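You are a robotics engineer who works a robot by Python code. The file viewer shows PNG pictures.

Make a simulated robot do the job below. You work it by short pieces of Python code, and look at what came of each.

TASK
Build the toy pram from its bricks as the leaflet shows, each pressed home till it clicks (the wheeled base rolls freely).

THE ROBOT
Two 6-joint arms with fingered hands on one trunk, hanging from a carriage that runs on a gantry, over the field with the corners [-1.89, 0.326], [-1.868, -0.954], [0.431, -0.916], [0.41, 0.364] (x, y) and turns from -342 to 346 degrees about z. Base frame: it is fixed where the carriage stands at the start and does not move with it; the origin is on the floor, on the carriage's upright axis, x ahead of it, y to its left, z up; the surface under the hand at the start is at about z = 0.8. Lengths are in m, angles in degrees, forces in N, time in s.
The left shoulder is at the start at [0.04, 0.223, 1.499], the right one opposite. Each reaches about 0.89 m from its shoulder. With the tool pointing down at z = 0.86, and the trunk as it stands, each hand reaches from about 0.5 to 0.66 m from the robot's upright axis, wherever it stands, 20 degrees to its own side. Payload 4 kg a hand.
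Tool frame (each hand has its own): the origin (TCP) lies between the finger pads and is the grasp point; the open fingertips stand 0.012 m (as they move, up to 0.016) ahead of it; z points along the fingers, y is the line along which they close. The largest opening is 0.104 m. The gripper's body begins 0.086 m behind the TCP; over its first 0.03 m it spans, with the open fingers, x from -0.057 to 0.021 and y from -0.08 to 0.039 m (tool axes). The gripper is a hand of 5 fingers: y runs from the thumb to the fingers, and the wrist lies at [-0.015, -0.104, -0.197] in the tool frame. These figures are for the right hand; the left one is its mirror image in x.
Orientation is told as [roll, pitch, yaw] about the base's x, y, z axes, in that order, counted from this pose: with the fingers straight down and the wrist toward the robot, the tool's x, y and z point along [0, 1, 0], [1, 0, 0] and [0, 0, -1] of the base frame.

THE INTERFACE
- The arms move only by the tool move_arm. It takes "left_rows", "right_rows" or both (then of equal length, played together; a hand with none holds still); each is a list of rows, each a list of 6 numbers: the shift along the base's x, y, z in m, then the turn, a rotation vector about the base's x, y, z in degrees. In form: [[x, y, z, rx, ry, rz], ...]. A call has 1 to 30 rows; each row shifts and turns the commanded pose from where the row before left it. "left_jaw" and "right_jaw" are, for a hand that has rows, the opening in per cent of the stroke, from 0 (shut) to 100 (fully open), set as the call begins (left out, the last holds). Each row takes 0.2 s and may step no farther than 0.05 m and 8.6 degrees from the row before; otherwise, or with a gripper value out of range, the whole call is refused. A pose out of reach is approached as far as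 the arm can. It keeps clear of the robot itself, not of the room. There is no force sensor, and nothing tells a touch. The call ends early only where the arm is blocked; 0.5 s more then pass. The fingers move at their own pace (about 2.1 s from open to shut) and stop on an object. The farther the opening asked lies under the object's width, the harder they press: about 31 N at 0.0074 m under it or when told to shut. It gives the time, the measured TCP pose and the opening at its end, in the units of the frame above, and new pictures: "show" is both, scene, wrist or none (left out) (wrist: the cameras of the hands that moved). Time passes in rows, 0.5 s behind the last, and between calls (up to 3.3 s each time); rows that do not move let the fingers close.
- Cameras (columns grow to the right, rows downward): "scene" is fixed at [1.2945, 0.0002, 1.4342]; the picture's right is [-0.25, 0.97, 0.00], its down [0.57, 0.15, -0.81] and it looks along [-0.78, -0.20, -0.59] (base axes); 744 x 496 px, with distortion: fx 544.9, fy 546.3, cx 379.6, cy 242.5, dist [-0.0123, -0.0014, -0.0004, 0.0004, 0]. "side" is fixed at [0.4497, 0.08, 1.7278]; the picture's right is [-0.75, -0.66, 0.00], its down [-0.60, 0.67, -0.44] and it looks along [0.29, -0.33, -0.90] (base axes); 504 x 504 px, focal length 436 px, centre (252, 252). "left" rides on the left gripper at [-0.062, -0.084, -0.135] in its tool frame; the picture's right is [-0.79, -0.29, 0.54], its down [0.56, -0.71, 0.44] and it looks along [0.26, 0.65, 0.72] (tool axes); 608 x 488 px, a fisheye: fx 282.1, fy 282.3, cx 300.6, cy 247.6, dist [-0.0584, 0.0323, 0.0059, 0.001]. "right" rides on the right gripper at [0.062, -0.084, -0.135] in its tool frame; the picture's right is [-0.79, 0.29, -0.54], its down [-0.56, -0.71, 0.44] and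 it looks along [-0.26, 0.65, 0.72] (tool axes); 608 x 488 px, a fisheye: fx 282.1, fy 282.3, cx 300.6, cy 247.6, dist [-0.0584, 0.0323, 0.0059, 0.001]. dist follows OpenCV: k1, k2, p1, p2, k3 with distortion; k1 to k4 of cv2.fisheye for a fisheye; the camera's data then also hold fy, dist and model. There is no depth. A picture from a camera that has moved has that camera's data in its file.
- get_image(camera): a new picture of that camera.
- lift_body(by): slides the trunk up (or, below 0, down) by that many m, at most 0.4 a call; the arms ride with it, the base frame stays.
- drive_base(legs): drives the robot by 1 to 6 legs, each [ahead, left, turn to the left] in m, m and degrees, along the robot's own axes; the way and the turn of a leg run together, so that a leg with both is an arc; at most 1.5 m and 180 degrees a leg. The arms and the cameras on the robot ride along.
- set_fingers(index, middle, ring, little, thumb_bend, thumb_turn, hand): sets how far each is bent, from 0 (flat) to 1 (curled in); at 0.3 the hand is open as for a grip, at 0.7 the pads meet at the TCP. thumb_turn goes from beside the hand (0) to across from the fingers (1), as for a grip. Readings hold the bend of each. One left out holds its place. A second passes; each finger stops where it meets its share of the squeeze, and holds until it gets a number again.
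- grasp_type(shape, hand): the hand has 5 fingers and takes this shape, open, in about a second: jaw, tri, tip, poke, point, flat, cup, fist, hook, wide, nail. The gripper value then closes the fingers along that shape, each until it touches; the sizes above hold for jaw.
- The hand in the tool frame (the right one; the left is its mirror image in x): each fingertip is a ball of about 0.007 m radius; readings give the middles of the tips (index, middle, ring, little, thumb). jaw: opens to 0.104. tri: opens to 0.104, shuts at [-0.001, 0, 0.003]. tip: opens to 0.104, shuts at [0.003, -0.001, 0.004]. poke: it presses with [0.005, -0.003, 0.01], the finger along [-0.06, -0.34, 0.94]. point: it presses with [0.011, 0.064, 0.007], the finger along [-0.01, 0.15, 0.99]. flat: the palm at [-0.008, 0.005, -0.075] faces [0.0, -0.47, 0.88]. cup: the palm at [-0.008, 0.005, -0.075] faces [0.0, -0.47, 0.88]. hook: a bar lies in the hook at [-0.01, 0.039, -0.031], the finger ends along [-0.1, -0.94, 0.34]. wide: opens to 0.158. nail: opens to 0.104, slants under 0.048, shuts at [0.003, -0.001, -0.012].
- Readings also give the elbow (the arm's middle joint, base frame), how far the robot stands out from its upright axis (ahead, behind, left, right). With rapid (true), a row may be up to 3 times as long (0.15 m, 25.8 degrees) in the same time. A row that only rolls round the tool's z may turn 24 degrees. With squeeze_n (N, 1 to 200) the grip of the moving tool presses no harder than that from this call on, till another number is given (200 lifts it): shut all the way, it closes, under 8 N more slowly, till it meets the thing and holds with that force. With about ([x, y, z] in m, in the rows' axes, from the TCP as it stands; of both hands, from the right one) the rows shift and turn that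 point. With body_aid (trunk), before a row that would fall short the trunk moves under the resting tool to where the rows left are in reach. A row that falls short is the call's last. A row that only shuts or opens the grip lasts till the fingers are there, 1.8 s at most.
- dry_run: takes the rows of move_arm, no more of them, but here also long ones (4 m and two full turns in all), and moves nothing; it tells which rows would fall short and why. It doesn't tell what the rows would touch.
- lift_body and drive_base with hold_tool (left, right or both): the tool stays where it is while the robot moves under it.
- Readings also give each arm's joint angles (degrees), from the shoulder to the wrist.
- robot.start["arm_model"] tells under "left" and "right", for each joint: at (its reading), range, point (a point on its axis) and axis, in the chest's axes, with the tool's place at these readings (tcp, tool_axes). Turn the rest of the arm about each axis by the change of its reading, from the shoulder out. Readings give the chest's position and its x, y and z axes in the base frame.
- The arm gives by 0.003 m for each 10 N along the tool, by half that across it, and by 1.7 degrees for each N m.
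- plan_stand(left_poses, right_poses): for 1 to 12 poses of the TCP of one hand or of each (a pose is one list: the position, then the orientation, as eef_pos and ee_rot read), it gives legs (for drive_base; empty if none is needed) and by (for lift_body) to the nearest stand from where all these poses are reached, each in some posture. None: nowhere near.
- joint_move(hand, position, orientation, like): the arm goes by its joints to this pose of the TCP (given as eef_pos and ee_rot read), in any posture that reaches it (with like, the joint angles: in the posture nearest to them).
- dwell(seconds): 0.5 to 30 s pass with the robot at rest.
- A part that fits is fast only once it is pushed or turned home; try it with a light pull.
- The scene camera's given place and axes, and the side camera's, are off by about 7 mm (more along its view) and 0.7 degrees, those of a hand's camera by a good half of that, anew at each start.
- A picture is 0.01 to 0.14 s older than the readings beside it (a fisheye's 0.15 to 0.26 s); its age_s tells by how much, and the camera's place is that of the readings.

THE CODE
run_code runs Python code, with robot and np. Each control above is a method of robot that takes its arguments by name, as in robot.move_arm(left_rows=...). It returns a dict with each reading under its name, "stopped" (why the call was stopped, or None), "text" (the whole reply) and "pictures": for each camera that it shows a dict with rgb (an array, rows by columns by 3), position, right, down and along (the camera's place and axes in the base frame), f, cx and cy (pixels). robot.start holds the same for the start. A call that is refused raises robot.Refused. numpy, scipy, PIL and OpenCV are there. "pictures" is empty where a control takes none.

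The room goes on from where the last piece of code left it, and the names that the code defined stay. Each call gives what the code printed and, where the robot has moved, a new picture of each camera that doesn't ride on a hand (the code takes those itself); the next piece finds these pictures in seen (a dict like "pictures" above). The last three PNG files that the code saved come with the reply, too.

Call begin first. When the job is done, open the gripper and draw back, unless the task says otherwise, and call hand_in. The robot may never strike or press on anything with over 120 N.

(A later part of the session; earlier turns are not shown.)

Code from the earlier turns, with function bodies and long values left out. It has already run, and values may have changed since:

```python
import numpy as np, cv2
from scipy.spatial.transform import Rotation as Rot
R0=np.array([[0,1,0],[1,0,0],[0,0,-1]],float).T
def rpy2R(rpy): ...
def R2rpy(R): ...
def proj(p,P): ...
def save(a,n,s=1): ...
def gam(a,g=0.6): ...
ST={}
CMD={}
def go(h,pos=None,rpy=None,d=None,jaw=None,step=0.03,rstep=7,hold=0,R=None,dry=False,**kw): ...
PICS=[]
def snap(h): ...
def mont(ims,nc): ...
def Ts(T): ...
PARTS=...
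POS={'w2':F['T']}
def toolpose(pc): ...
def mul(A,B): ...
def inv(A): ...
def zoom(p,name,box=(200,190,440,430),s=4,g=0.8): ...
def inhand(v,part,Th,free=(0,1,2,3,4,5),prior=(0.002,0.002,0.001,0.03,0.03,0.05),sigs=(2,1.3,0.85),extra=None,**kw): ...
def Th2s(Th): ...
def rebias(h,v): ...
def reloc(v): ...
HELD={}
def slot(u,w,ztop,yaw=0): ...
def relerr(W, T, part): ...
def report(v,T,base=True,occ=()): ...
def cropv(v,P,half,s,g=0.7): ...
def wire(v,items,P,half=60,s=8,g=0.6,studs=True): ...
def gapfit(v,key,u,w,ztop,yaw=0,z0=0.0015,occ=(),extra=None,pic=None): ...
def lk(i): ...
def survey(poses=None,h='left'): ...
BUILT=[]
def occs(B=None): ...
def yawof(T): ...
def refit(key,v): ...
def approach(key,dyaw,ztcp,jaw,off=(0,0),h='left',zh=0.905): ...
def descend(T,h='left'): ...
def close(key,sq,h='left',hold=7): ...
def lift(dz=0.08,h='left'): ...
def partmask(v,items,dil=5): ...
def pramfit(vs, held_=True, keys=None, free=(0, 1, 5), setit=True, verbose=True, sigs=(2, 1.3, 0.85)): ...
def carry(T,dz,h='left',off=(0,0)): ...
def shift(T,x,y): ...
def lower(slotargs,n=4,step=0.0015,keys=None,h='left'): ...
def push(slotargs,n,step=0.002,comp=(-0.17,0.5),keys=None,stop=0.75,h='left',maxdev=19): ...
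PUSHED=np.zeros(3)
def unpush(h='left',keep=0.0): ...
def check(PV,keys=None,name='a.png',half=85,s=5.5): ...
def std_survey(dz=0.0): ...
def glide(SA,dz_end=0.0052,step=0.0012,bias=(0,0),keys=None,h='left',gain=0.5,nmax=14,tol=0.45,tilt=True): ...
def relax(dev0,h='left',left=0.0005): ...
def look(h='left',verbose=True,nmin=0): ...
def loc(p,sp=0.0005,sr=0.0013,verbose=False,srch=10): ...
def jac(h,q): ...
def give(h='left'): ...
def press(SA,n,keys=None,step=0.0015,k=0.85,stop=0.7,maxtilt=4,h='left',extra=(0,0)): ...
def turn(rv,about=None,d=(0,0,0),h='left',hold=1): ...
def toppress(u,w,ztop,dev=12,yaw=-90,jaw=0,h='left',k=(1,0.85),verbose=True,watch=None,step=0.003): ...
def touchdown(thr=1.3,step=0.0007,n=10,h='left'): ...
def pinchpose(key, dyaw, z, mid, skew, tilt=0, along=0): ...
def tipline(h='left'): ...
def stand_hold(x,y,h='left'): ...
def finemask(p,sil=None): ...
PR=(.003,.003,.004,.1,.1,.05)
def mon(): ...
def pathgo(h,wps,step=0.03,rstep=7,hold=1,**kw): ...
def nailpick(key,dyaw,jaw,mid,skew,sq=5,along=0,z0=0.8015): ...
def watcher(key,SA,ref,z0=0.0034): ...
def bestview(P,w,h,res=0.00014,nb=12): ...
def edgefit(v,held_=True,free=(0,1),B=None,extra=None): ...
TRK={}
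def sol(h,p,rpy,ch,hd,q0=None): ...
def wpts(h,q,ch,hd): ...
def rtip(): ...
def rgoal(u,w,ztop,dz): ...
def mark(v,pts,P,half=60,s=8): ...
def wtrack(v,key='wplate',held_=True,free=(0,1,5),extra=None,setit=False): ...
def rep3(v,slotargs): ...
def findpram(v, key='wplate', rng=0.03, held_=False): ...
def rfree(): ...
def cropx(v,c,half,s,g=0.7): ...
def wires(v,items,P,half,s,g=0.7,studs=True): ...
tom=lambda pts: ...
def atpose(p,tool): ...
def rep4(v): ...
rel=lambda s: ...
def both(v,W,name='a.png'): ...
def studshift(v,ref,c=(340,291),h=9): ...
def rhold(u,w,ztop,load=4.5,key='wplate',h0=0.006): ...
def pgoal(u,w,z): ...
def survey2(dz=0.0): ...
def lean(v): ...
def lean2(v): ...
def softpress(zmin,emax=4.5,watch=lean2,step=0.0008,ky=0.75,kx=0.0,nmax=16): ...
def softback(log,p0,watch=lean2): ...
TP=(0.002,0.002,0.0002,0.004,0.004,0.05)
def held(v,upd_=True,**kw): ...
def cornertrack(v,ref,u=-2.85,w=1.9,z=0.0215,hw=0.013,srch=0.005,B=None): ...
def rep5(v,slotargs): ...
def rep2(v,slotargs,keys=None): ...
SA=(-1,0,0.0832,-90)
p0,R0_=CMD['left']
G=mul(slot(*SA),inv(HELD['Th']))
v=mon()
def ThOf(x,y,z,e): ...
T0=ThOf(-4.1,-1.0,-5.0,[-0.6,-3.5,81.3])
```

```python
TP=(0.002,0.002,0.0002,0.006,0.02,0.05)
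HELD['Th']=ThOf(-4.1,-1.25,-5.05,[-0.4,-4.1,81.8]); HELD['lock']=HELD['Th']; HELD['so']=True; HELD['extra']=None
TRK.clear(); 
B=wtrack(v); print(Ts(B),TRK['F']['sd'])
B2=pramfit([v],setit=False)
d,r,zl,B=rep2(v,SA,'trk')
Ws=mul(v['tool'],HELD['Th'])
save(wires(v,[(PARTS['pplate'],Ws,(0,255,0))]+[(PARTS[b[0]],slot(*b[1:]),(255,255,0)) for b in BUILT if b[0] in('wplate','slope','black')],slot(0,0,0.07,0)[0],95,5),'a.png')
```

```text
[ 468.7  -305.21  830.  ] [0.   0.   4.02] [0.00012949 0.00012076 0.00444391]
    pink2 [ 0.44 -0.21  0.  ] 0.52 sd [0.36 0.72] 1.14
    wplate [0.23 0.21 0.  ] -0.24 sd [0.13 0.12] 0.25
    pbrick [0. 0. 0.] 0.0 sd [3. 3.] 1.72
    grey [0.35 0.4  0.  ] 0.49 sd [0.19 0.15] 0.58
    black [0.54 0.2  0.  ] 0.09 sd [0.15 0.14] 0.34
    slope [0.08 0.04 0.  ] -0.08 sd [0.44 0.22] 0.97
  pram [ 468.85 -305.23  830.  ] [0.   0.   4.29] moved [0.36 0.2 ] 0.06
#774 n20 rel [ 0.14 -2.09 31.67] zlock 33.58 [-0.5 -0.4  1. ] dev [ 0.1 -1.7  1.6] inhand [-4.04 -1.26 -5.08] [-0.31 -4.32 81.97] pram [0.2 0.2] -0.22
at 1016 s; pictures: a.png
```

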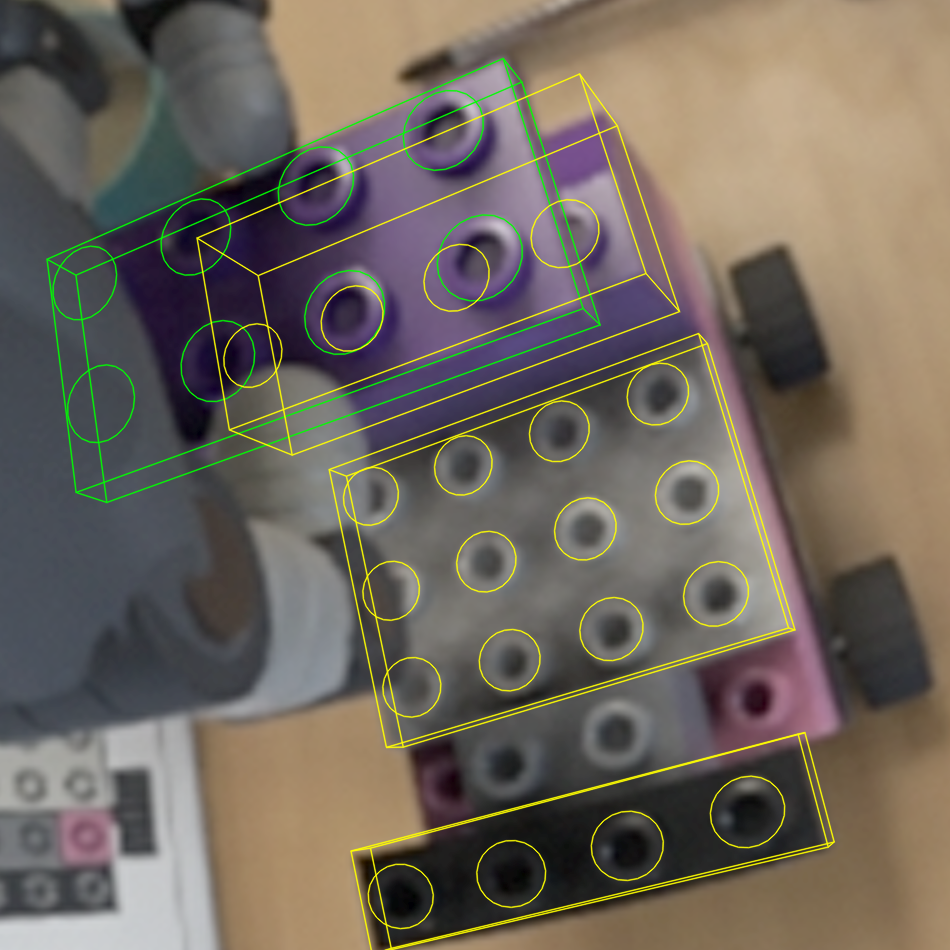

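```python
POS['base']=B2; TRK.clear(); TRK['free']=(0,1)
d,r,zl,B=rep2(v,SA,'trk')
dR=Rot.from_rotvec(-B[1]@(r*[0.8,0.5,0.8]),degrees=True).as_matrix()
go('left',CMD['left'][0]+B[1]@np.array([-d[0],-d[1],-(d[2]-11)])*1e-3,R=dR@CMD['left'][1],step=0.007,hold=1)
v=glide(SA,dz_end=0.0056,step=0.0028,keys='trk',gain=0.7,nmax=6,tol=0.5)
Ws=mul(v['tool'],HELD['Th'])
save(wires(v,[(PARTS['pplate'],Ws,(0,255,0))]+[(PARTS[b[0]],slot(*b[1:]),(255,255,0)) for b in BUILT if b[0] in('wplate','slope','black')],slot(0,0,0.07,0)[0],95,5),'a.png'); zoom(v,'b.png'); print(ST['clock'],give())
```

```text
#774 n20 rel [ 0.08 -1.99 31.66] zlock 33.53 [-0.4 -0.3  0.7] dev [ 0.1 -1.7  1.6] inhand [-4.05 -1.27 -5.06] [-0.34 -4.16 81.94] pram [-0.1  0. ] -0.0
#775 n25 rel [ 0.17  0.02 11.71] zlock 11.5 [-0.6 -0.4  0.4] dev [-0.3 -0.1  0.7] inhand [-4.03 -1.25 -5.08] [-0.29 -4.44 82.05] pram [-0.5 -0.1] -0.0
#776 n26 rel [0.42 0.79 6.44] zlock 5.19 [-0.1 -0.4 -0. ] dev [ 0.   0.8 -1.8] inhand [-4.03 -1.28 -5.08] [-0.27 -4.46 82.11] pram [-0.5 -0.1] -0.0
#777 n25 rel [0.4  0.87 6.35] zlock 5.04 [ 0.1 -0.3 -0.1] dev [ 0.3  1.3 -1. ] inhand [-4.05 -1.29 -5.07] [-0.34 -4.24 82.04] pram [-0.4 -0.1] -0.0
#778 n26 rel [0.55 0.4  5.76] zlock 4.74 [-0.  -0.4 -0.1] dev [ 0.6  1.6 -0.9] inhand [-4.04 -1.27 -5.07] [-0.29 -4.37 82.06] pram [-0.5 -0.1] -0.0
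#779 n25 rel [ 0.55 -0.15  5.41] zlock 4.93 [-0.1 -0.4 -0.1] dev [ 0.9  1.3 -1.2] inhand [-4.03 -1.25 -5.06] [-0.29 -4.45 82.08] pram [-0.7 -0.1] -0.0
#780 n25 rel [-0.21 -0.16  5.48] zlock 5.87 [-0.  -0.4 -0.1] dev [ 0.6  1.1 -1.1] inhand [-4.03 -1.26 -5.05] [-0.29 -4.35 82.05] pram [-0.6 -0.2] -0.0
1019.9 (array([-0.14905457, -0.79393683,  1.        ]), np.float64(0.5587813556591146))
at 1020 s; pictures: scene, side, a.png, b.png
```

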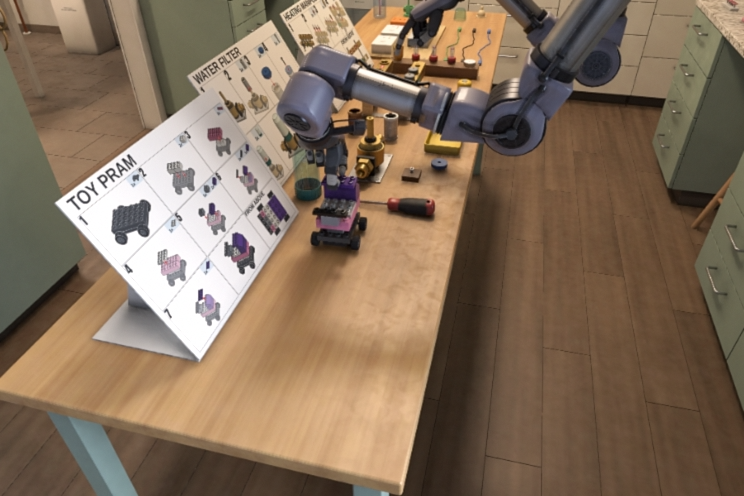

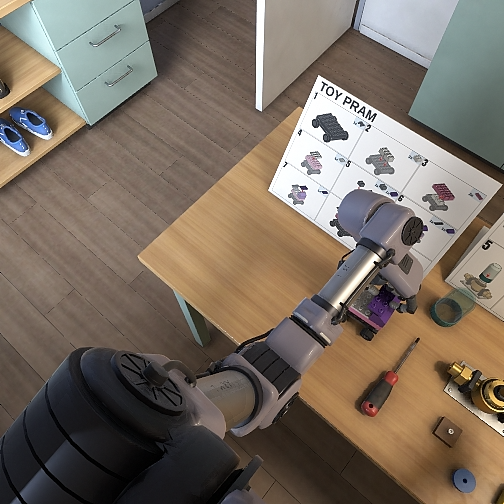

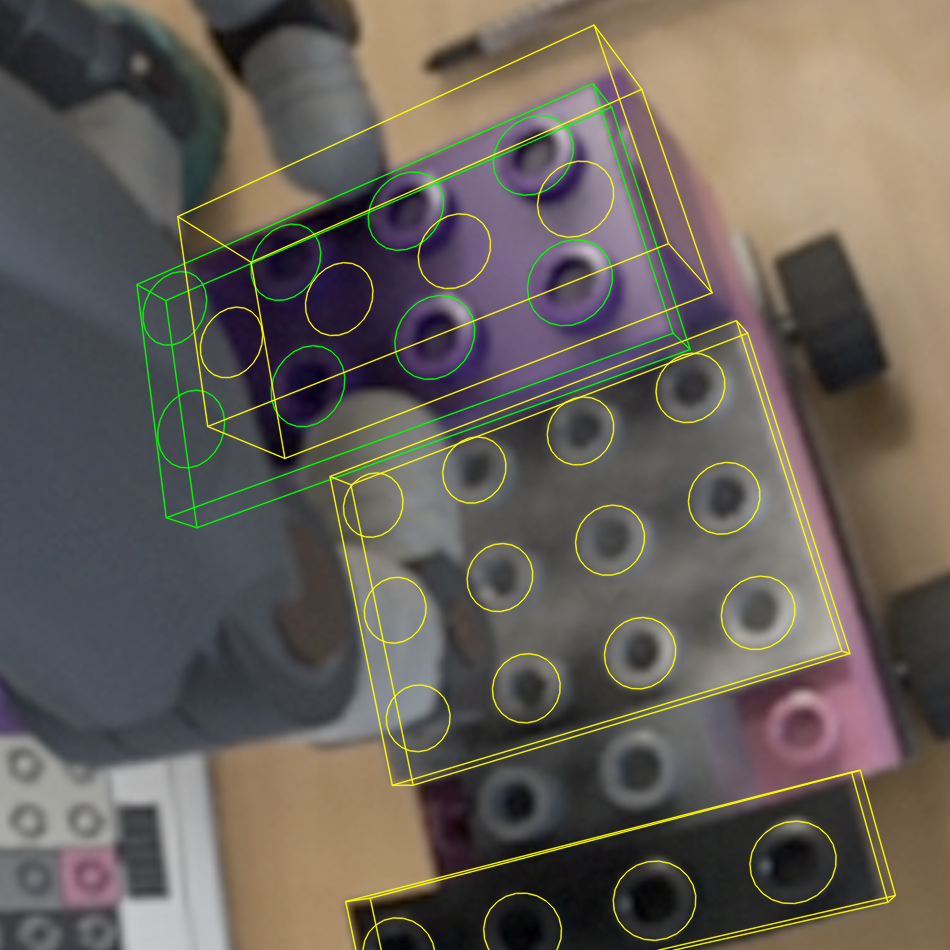

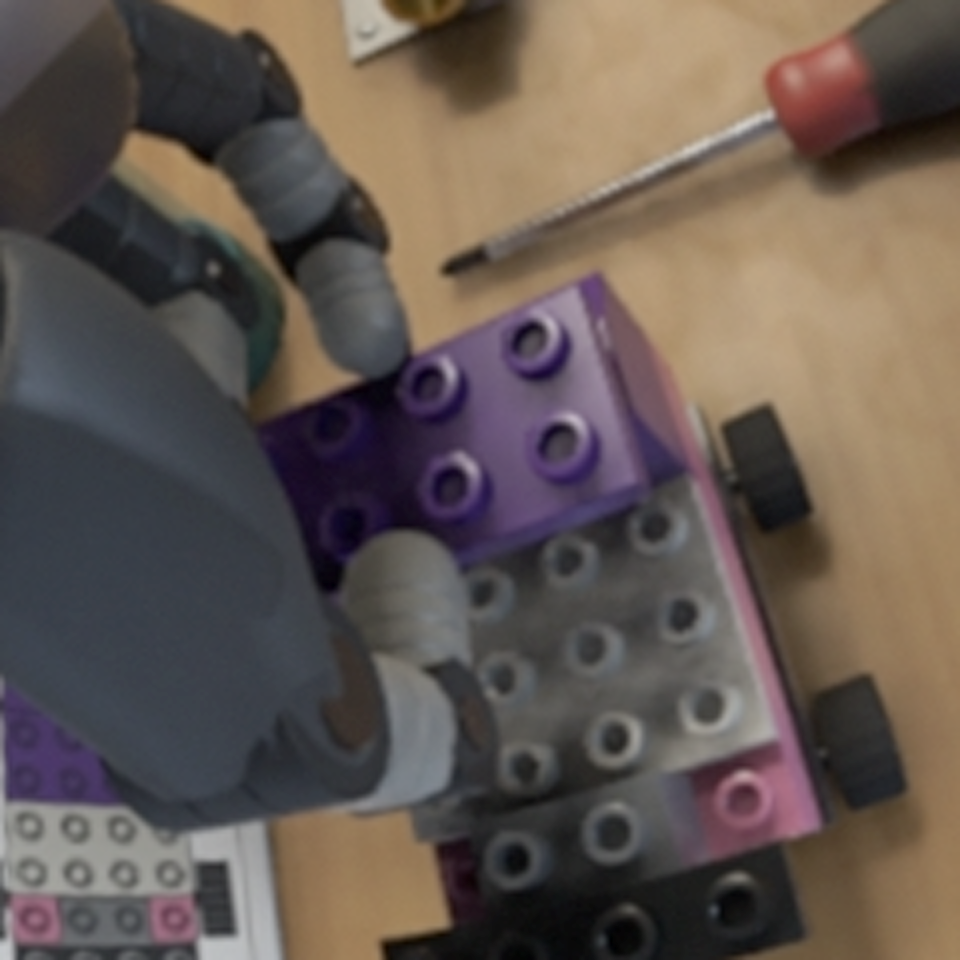

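```python
dev0=v['dev'].copy(); LOG=[v]
for i in range(4):
    go('left',d=[0,0,-0.001],hold=1); v=look(verbose=False); d,r,zl,B=rep2(v,SA,'trk'); LOG.append(v); print('   ',ST['left_grip_width'],(v['raw']['tips'][[0,4]]*1e3).round(1).tolist())
    if v['dev'][2]-dev0[2]>2.2: break
save(mont([zoom(x,None,box=(250,230,400,380),s=4) for x in LOG[-4:]],2),'a.png')
```

```text
#781 n26 rel [-0.19 -0.17  5.41] zlock 5.79 [-0.1 -0.4 -0.1] dev [ 0.5  1.1 -0.2] inhand [-4.04 -1.28 -5.08] [-0.31 -4.37 82.08] pram [-0.7 -0.1] -0.0
    0.0264 [[-8.3, 17.9, -12.0], [0.1, -22.2, -12.4]]
#782 n27 rel [ 0.4  -0.11  3.73] zlock 3.38 [-0.  -0.3  0.3] dev [ 0.7  0.5 -1. ] inhand [-4.2  -1.38 -5.1 ] [-0.34 -4.38 82.45] pram [-1.1 -0.7] -0.0
    0.0264 [[-8.3, 17.9, -12.0], [-1.4, -22.0, -13.3]]
#783 n27 rel [ 0.36 -0.38  3.43] zlock 3.39 [-0.  -0.3  0.3] dev [ 0.9 -0.  -0.2] inhand [-4.22 -1.36 -5.09] [-0.38 -4.33 82.48] pram [-0.8 -1. ] -0.0
    0.0264 [[-8.3, 17.9, -12.0], [-1.4, -22.0, -13.3]]
#784 n26 rel [ 0.59 -0.06  3.03] zlock 2.4 [ 0.4 -0.2  0.3] dev [0.7 0.5 0.3] inhand [-4.34 -1.58 -5.11] [-0.48 -3.95 82.47] pram [-1.1 -0.5] -0.0
    0.0269 [[-8.4, 17.8, -13.1], [-1.4, -22.0, -13.3]]
at 1022 s; pictures: scene, side, a.png
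```

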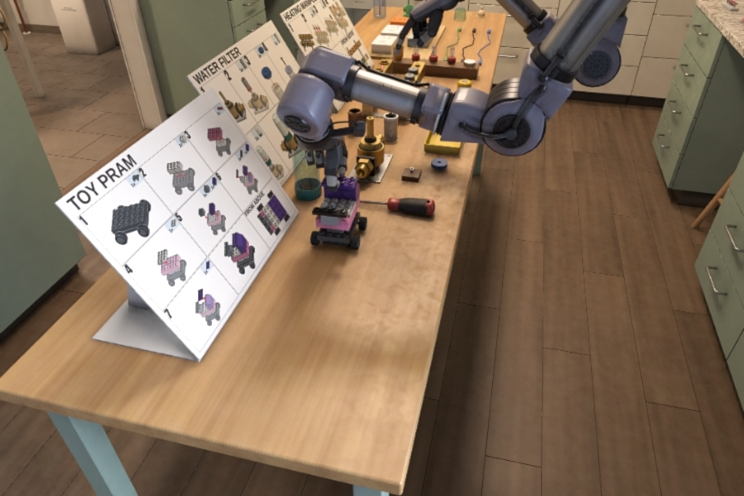

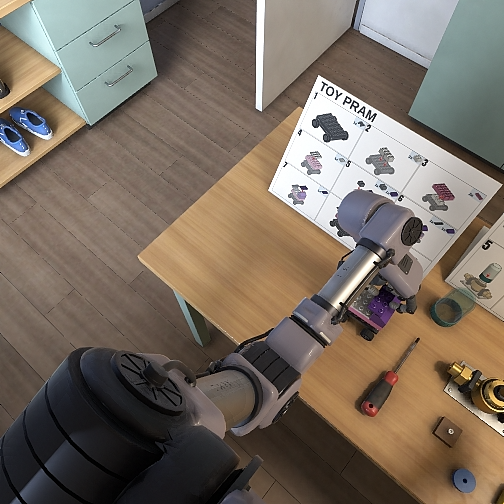

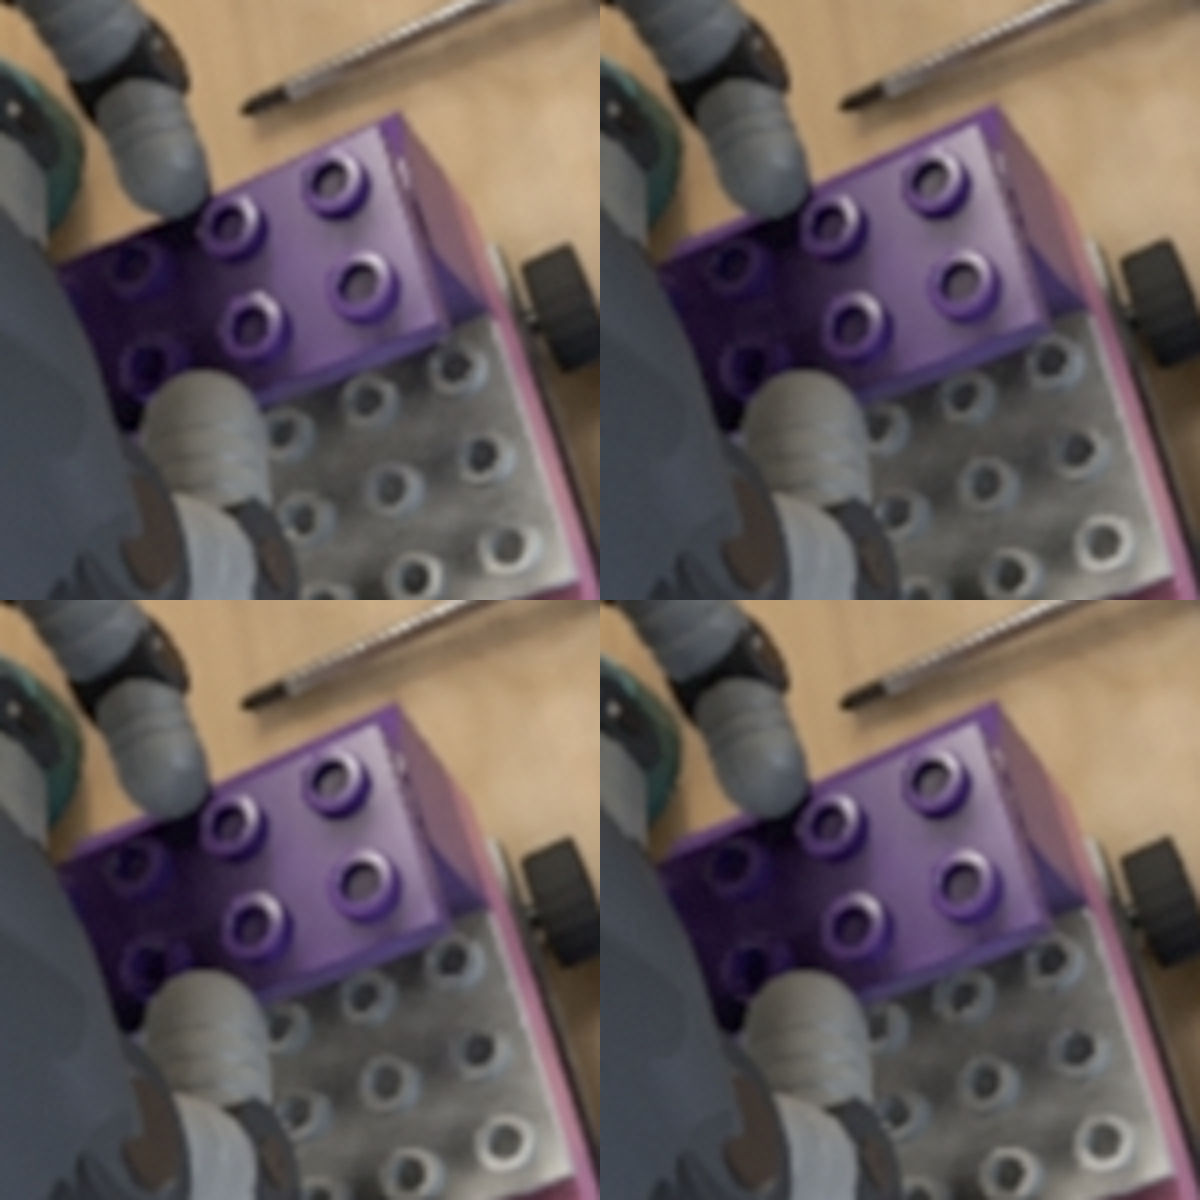

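```python
PUSHED[:]=0
for i in range(4):
    v=press(SA,1,keys='trk',step=0.0012,k=0.8); LOG.append(v); print('   ',ST['left_grip_width'],(v['raw']['tips'][[0,4]]*1e3).round(1).tolist())
    d,r=relerr(mul(v['tool'],HELD['Th']),mul(TRK['B'],mul(inv(POS['base']),slot(*SA))),HELD['part'])
    if ST['left_grip_width']>0.0295 or np.abs(r[:2]).max()>3 or d[2]<0.9: break
save(mont([zoom(x,None,box=(250,230,400,380),s=4) for x in LOG[-4:]],2),'a.png')
```

```text
#785 n26 rel [0.19 0.02 3.13] zlock 2.9 [ 0.3 -0.2  0.1] dev [ 0.4 -0.2  1.7] inhand [-4.42 -0.76 -5.11] [-0.35 -3.9  82.15] pram [-1.6 -0.6] -0.0
    0.0267 [[-7.8, 18.8, -11.9], [-1.4, -22.0, -13.3]]
#786 n26 rel [-0.05 -0.3   2.43] zlock 2.77 [-0.1 -0.1  0.2] dev [-0.1 -1.   2.2] inhand [-4.33 -0.66 -5.08] [-0.43 -4.15 82.27] pram [-1.8 -0.4] -0.0
    0.0271 [[-7.8, 18.8, -11.9], [-1.4, -22.0, -13.3]]
#787 n28 rel [ 0.06 -0.15  2.47] zlock 2.54 [ 0.2 -0.   0.1] dev [-0.7 -2.   3.5] inhand [-4.17 -0.55 -5.05] [-0.42 -4.05 82.1 ] pram [-2.5 -1. ] -0.0
    0.0275 [[-7.3, 19.0, -12.8], [-1.4, -22.0, -13.3]]
#788 n28 rel [ 0.18 -0.74  1.11] zlock 1.61 [ 0.1 -0.   0.7] dev [ 0.8 -2.4  3.3] inhand [-3.18 -0.43 -5.14] [-0.5  -4.22 82.83] pram [-0.9 -1.1] -0.0
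    0.0266 [[-7.8, 19.4, -11.5], [0.6, -21.1, -13.9]]
at 1024 s; pictures: scene, side, a.png
```

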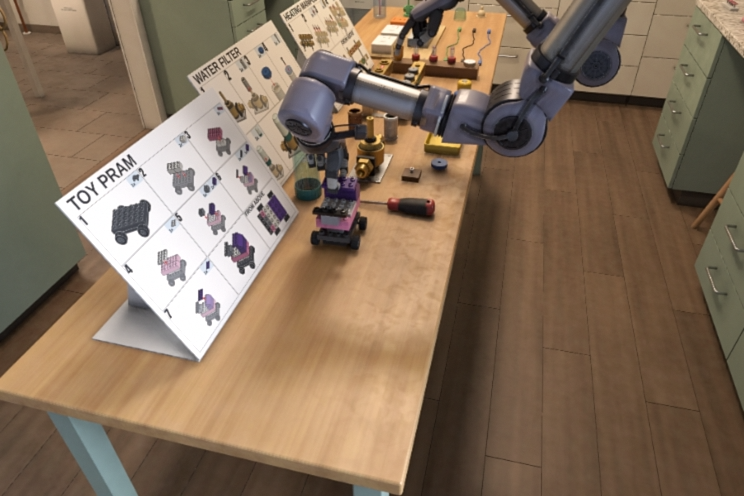

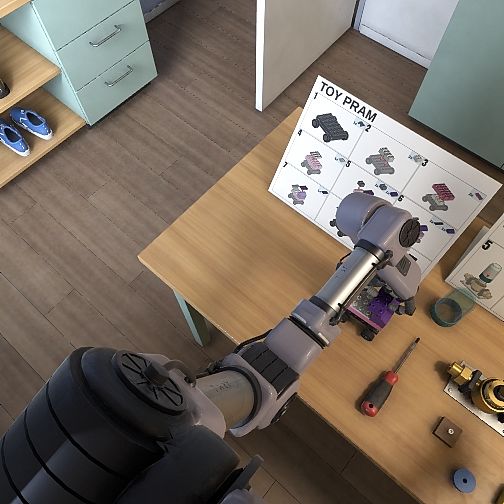

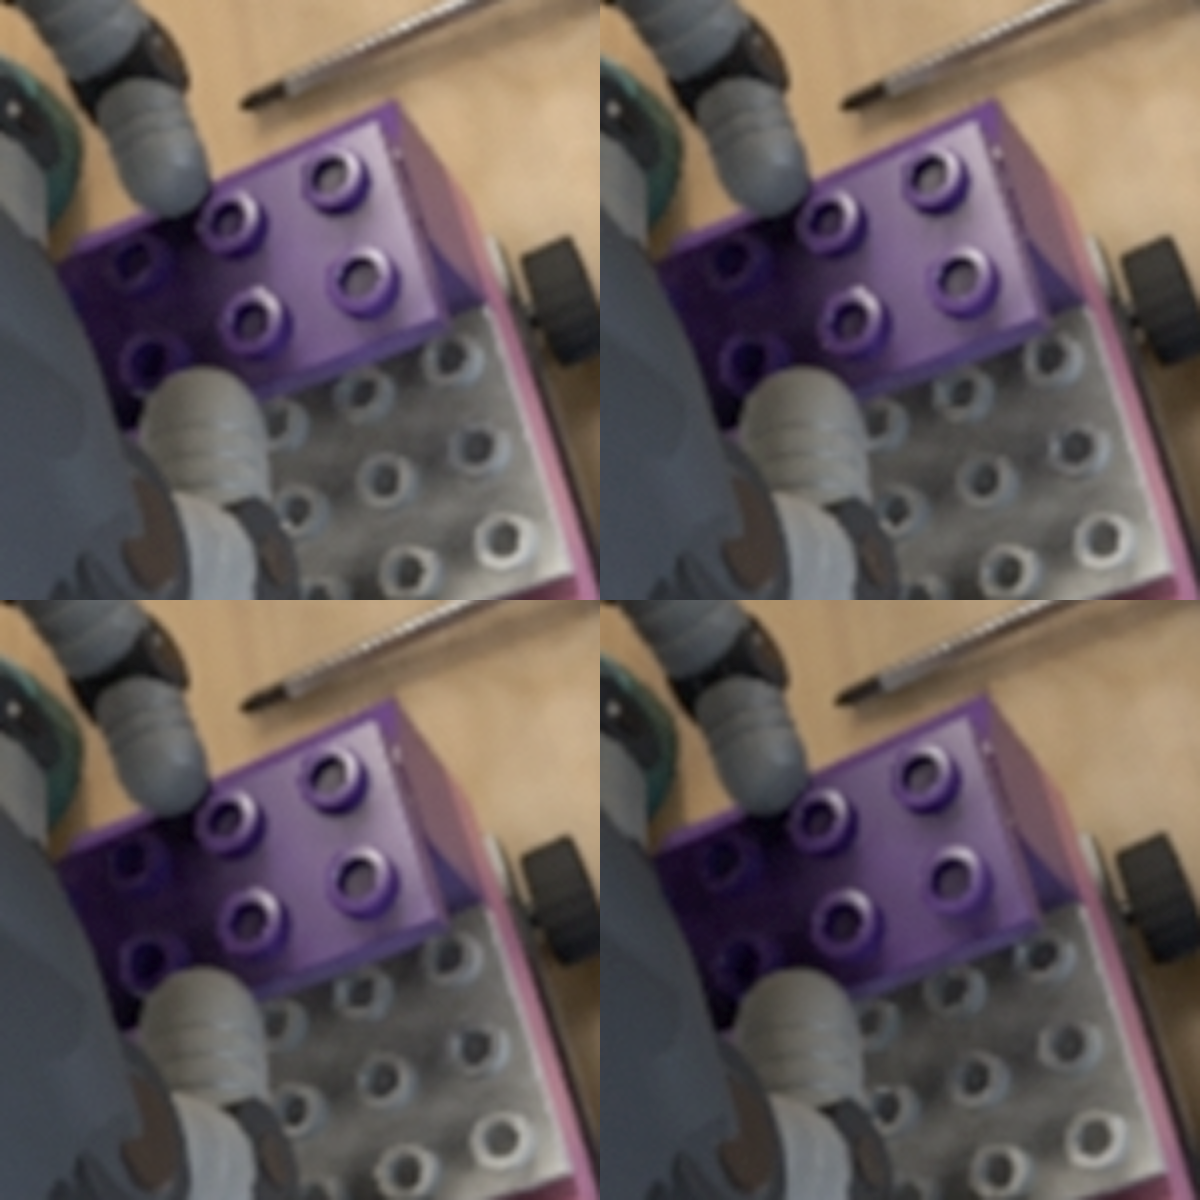

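```python
def slopewire(v,B):
    # slope's outline: far (-x) lower edge corner and top corner on the +y side
    P=lambda u,w,z:mul(B,(np.array([u*.016,w*.016,z]),np.eye(3)))[0]
    return proj(v,np.array([P(-3,2,0.0576+0.0035),P(-3,2,0.0576),P(-2,2,0.0768),P(-1,2,0.0768),P(-1,2,0.0448),P(2.5,2,0.0448)]))
ims=[]
for x in [LOG[0],LOG[2],LOG[4],LOG[6],LOG[7],LOG[8]]:
    ims.append(zoom(x,None,box=(318,245,388,325),s=7))
save(mont(ims,3),'a.png')
x=LOG[-1]; B=TRK['B']; print(slopewire(x,B).round(1))
for dz in [0,1,2,3,4,5]:
    T=mul(B,mul(inv(POS['base']),slot(-1,0,0.0832+dz*1e-3,-90))); 
    c=mul(B,(np.array([-2*.016,2*.016,0.0832+dz*1e-3]),np.eye(3)))[0]; c2=mul(B,(np.array([0,2*.016,0.0832+dz*1e-3]),np.eye(3)))[0]
    print(dz,proj(x,np.array([c,c2])).round(1).tolist())
print([ (x['id'],x['devr'].round(2)) for x in LOG])
```

```text
[[348.2 255.2]
 [349.9 257.5]
 [347.  264.9]
 [354.7 287.9]
 [369.1 304.5]
 [393.9 383.6]]
0 [[343.3, 260.3], [359.4, 309.7]]
1 [[342.7, 259.5], [358.8, 309.2]]
2 [[342.1, 258.8], [358.2, 308.7]]
3 [[341.5, 258.0], [357.7, 308.1]]
4 [[340.9, 257.2], [357.1, 307.6]]
5 [[340.3, 256.4], [356.5, 307.0]]
[(780, array([-0.13, -0.16, -0.12])), (781, array([-0.17, -0.18, -0.1 ])), (782, array([-0.09, -0.13, -0.12])), (783, array([-0.14, -0.11, -0.12])), (784, array([-0.13, -0.12, -0.1 ])), (785, array([-0.23, -0.1 , -0.04])), (786, array([-0.37, -0.06, -0.04])), (787, array([-0.24,  0.03, -0.02])), (788, array([-0.11,  0.06, -0.08]))]
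at 1024 s; pictures: a.png
```

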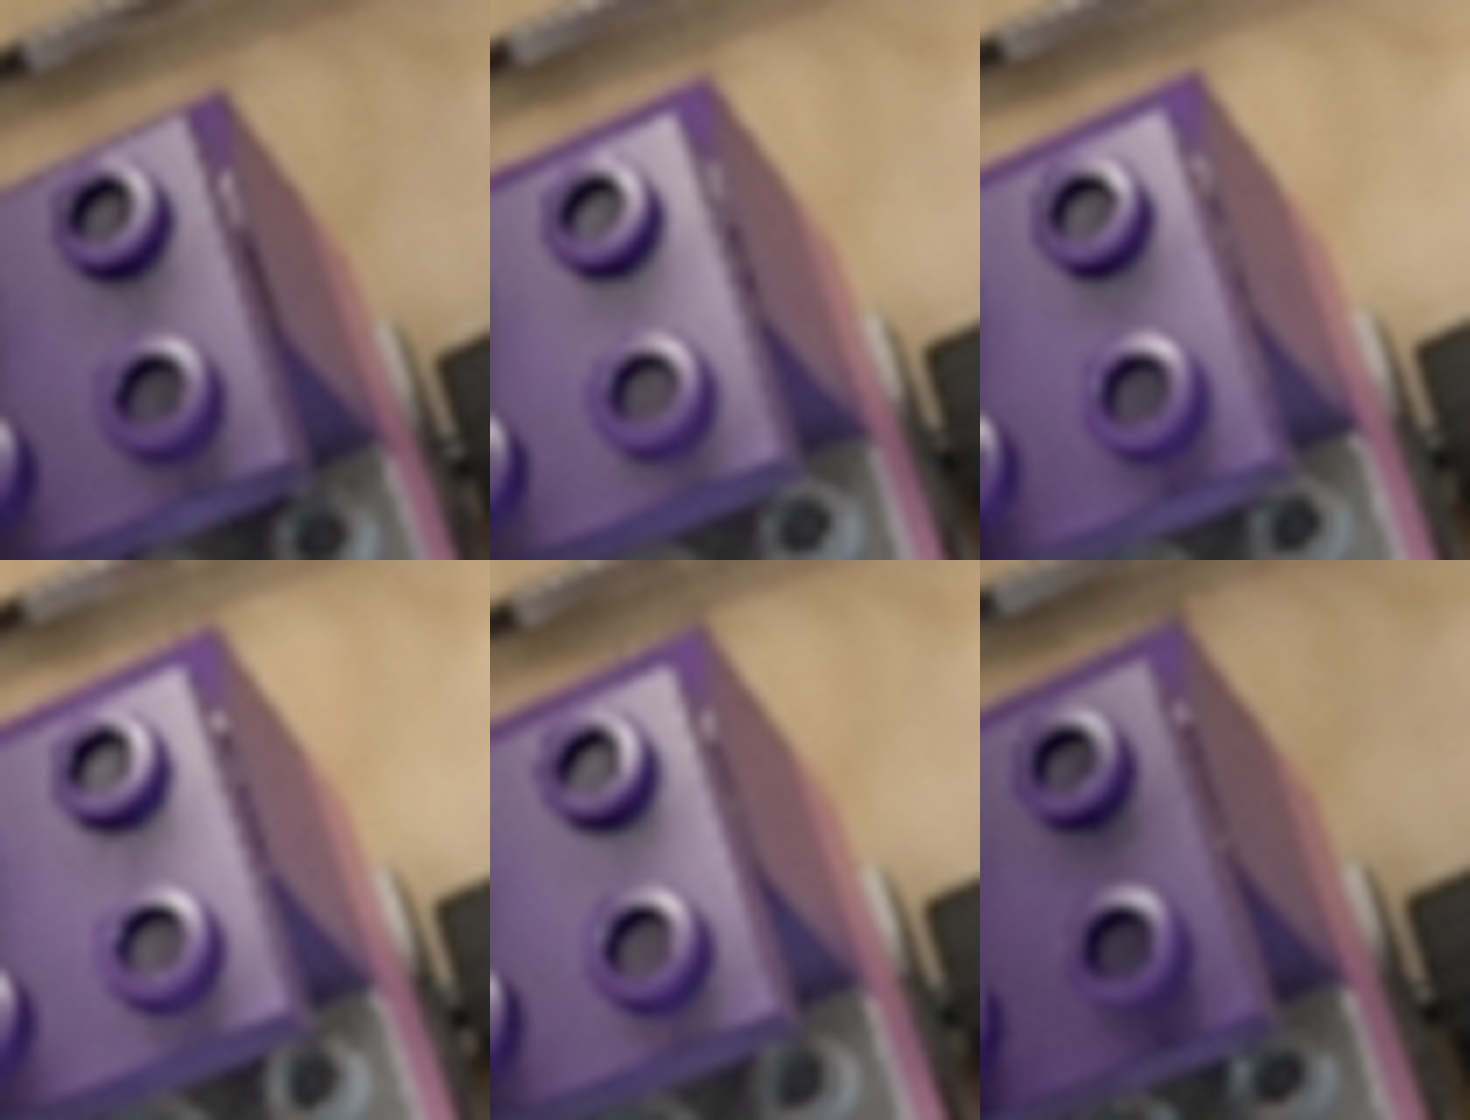

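```python
for x in LOG:
    out=[]
    for so in (True,False):
        F=inhand(x,PARTS['pplate'],ThOf(-4.1,-1.25,-5.05,[-0.4,-4.1,81.8]),prior=(0.003,0.003,0.0002,0.1,0.1,0.1),sigs=(2,1.3,0.85),studs_only=so)
        out.append(Th2s(F['T']))
    print(x['id'],out,(x['raw']['tips'][[0,4]]*1e3).round(1).tolist())
print(ST['left_bend'])
sd=snap('side'); sc=snap('scene'); c=slot(-1,0,0.08,0)[0]
save(np.hstack([cropv(sc,c,40,10),cropv(sd,c,40,10)]),'a.png')
```

```text
780 ['[-4.07 -1.38 -5.09] [ 0.12 -4.13 82.11]', '[-4.02 -1.31 -5.05] [ 0.32 -4.4  82.25]'] [[-8.3, 17.9, -12.0], [0.1, -22.2, -12.4]]
781 ['[-4.11 -1.42 -5.1 ] [ 0.19 -3.75 81.95]', '[-4.06 -1.36 -5.06] [ 0.5  -4.12 82.18]'] [[-8.3, 17.9, -12.0], [0.1, -22.2, -12.4]]
782 ['[-4.22 -1.4  -5.09] [-0.03 -4.24 82.42]', '[-4.21 -1.43 -5.08] [ 0.24 -4.26 82.54]'] [[-8.3, 17.9, -12.0], [-1.4, -22.0, -13.3]]
783 ['[-4.12 -1.25 -5.06] [-0.75 -4.78 82.53]', '[-4.21 -1.44 -5.1 ] [ 0.22 -4.41 82.68]'] [[-8.3, 17.9, -12.0], [-1.4, -22.0, -13.3]]
784 ['[-4.22 -1.39 -5.12] [-1.69 -4.79 82.6 ]', '[-4.3  -1.47 -5.07] [-1.3  -4.12 82.53]'] [[-8.4, 17.8, -13.1], [-1.4, -22.0, -13.3]]
785 ['[-4.31 -0.7  -5.04] [-0.15 -4.57 82.44]', '[-4.38 -0.89 -5.08] [ 0.97 -4.03 82.51]'] [[-7.8, 18.8, -11.9], [-1.4, -22.0, -13.3]]
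786 ['[-4.26 -0.69 -5.11] [-0.46 -4.52 82.48]', '[-4.36 -0.77 -5.11] [ 0.34 -3.92 82.37]'] [[-7.8, 18.8, -11.9], [-1.4, -22.0, -13.3]]
787 ['[-4.19 -0.57 -5.08] [-0.7  -3.95 82.05]', '[-4.17 -0.61 -5.08] [-0.14 -4.25 82.32]'] [[-7.3, 19.0, -12.8], [-1.4, -22.0, -13.3]]
788 ['[-3.03 -0.16 -5.07] [-1.37 -5.19 82.98]', '[-3.37 -0.12 -5.18] [-2.48 -3.62 82.29]'] [[-7.8, 19.4, -11.5], [0.6, -21.1, -13.9]]
[0.71, 0.99, 1.0, 1.0, 0.5, 1.0]
at 1024 s; pictures: a.png
```

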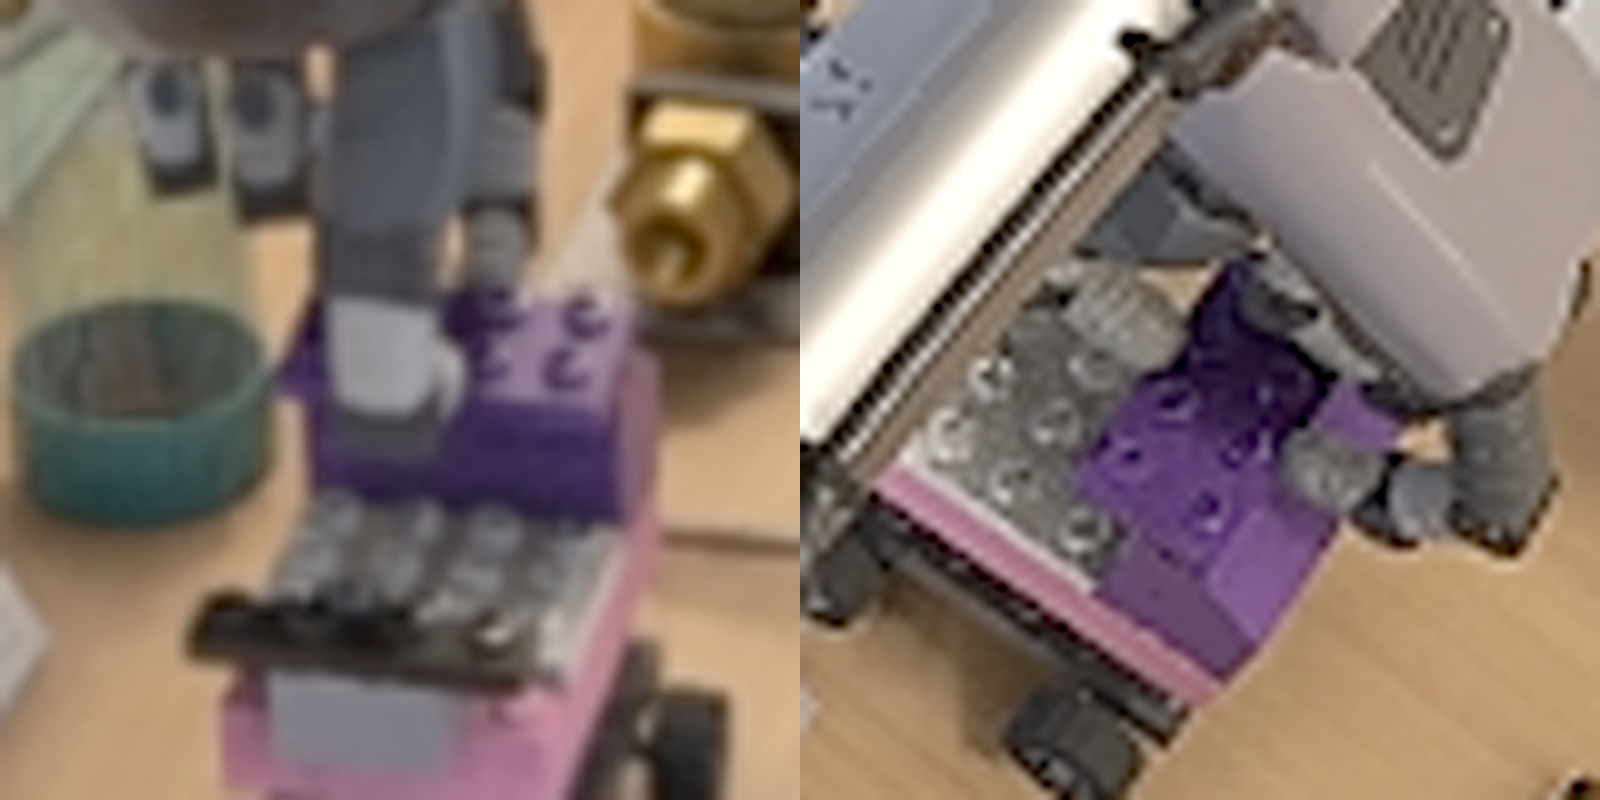

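```python
def tiltfit(x):
    F=inhand(x,PARTS['pplate'],HELD['Th'],prior=(0.003,0.003,0.0002,0.06,0.06,0.06),sigs=(2,1.3,0.85),studs_only=False)
    W=mul(x['tool'],F['T']); d,r=relerr(W,mul(TRK['B'],mul(inv(POS['base']),slot(*SA))),HELD['part']); return r.round(1)
ROT=0
def pstep(dz=0.0011,ang=0.5,k=0.9):
    global ROT
    g=give()[0]; dd=-dz*np.array([k*g[0],k*g[1],1]); dR=Rot.from_rotvec(POS['base'][1]@[0,-ang,0],degrees=True).as_matrix(); ROT+=ang
    go('left',d=dd,R=dR@CMD['left'][1],hold=1); PUSHED[:]+=dd
    v=look(verbose=False); d,r,zl,B=rep2(v,SA,'trk'); LOG.append(v); t=tiltfit(v)
    print('    tilt',t,'w',ST['left_grip_width'],(v['raw']['tips'][[0,4]]*1e3).round(1).tolist(),v['devr'].round(2)); return v,d,t,zl
for i in range(3):
    v,d,t,zl=pstep(ang=0.9 if i==0 else 0.5)
    if ST['left_grip_width']>0.0295 or np.abs(t[:2]).max()>4.5: break
save(mont([zoom(x,None,box=(318,245,388,325),s=7) for x in LOG[-6:]],3),'a.png'); zoom(v,'b.png')
```

```text
#791 n28 rel [ 1.43 -0.68 -1.77] zlock -2.69 [-0.5 -0.8  1.8] dev [ 0.7 -1.3  1.7] inhand [-1.94 -0.98 -5.06] [-0.32 -4.97 83.73] pram [-1.2 -0.5] -0.0
    tilt [-1.9 -1.2  1.6] w 0.0265 [[-7.8, 19.4, -11.5], [0.6, -21.1, -13.9]] [0.02 0.47 0.11]
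#792 n29 rel [ 1.49 -0.66 -2.48] zlock -3.46 [-0.7 -1.1  1.8] dev [-0.7 -1.4  2.1] inhand [-1.68 -1.04 -5.05] [-0.35 -5.01 83.74] pram [-2.4 -0.1] -0.0
    tilt [-2.4 -0.3  1.6] w 0.0265 [[-7.8, 19.4, -11.5], [0.6, -21.1, -13.9]] [-0.14  0.55  0.12]
#793 n31 rel [ 1.6  -0.83 -3.42] zlock -4.34 [-0.4 -1.8  1.2] dev [ 0.  -2.6  2.2] inhand [-1.39 -1.2  -5.09] [-0.3  -4.79 83.09] pram [-1.5 -0.5] -0.0
    tilt [-2.7 -2.4  1.7] w 0.0266 [[-7.8, 19.4, -11.5], [0.6, -21.1, -13.9]] [-0.13  0.38  0.15]
at 1026 s; pictures: scene, side, a.png, b.png
```

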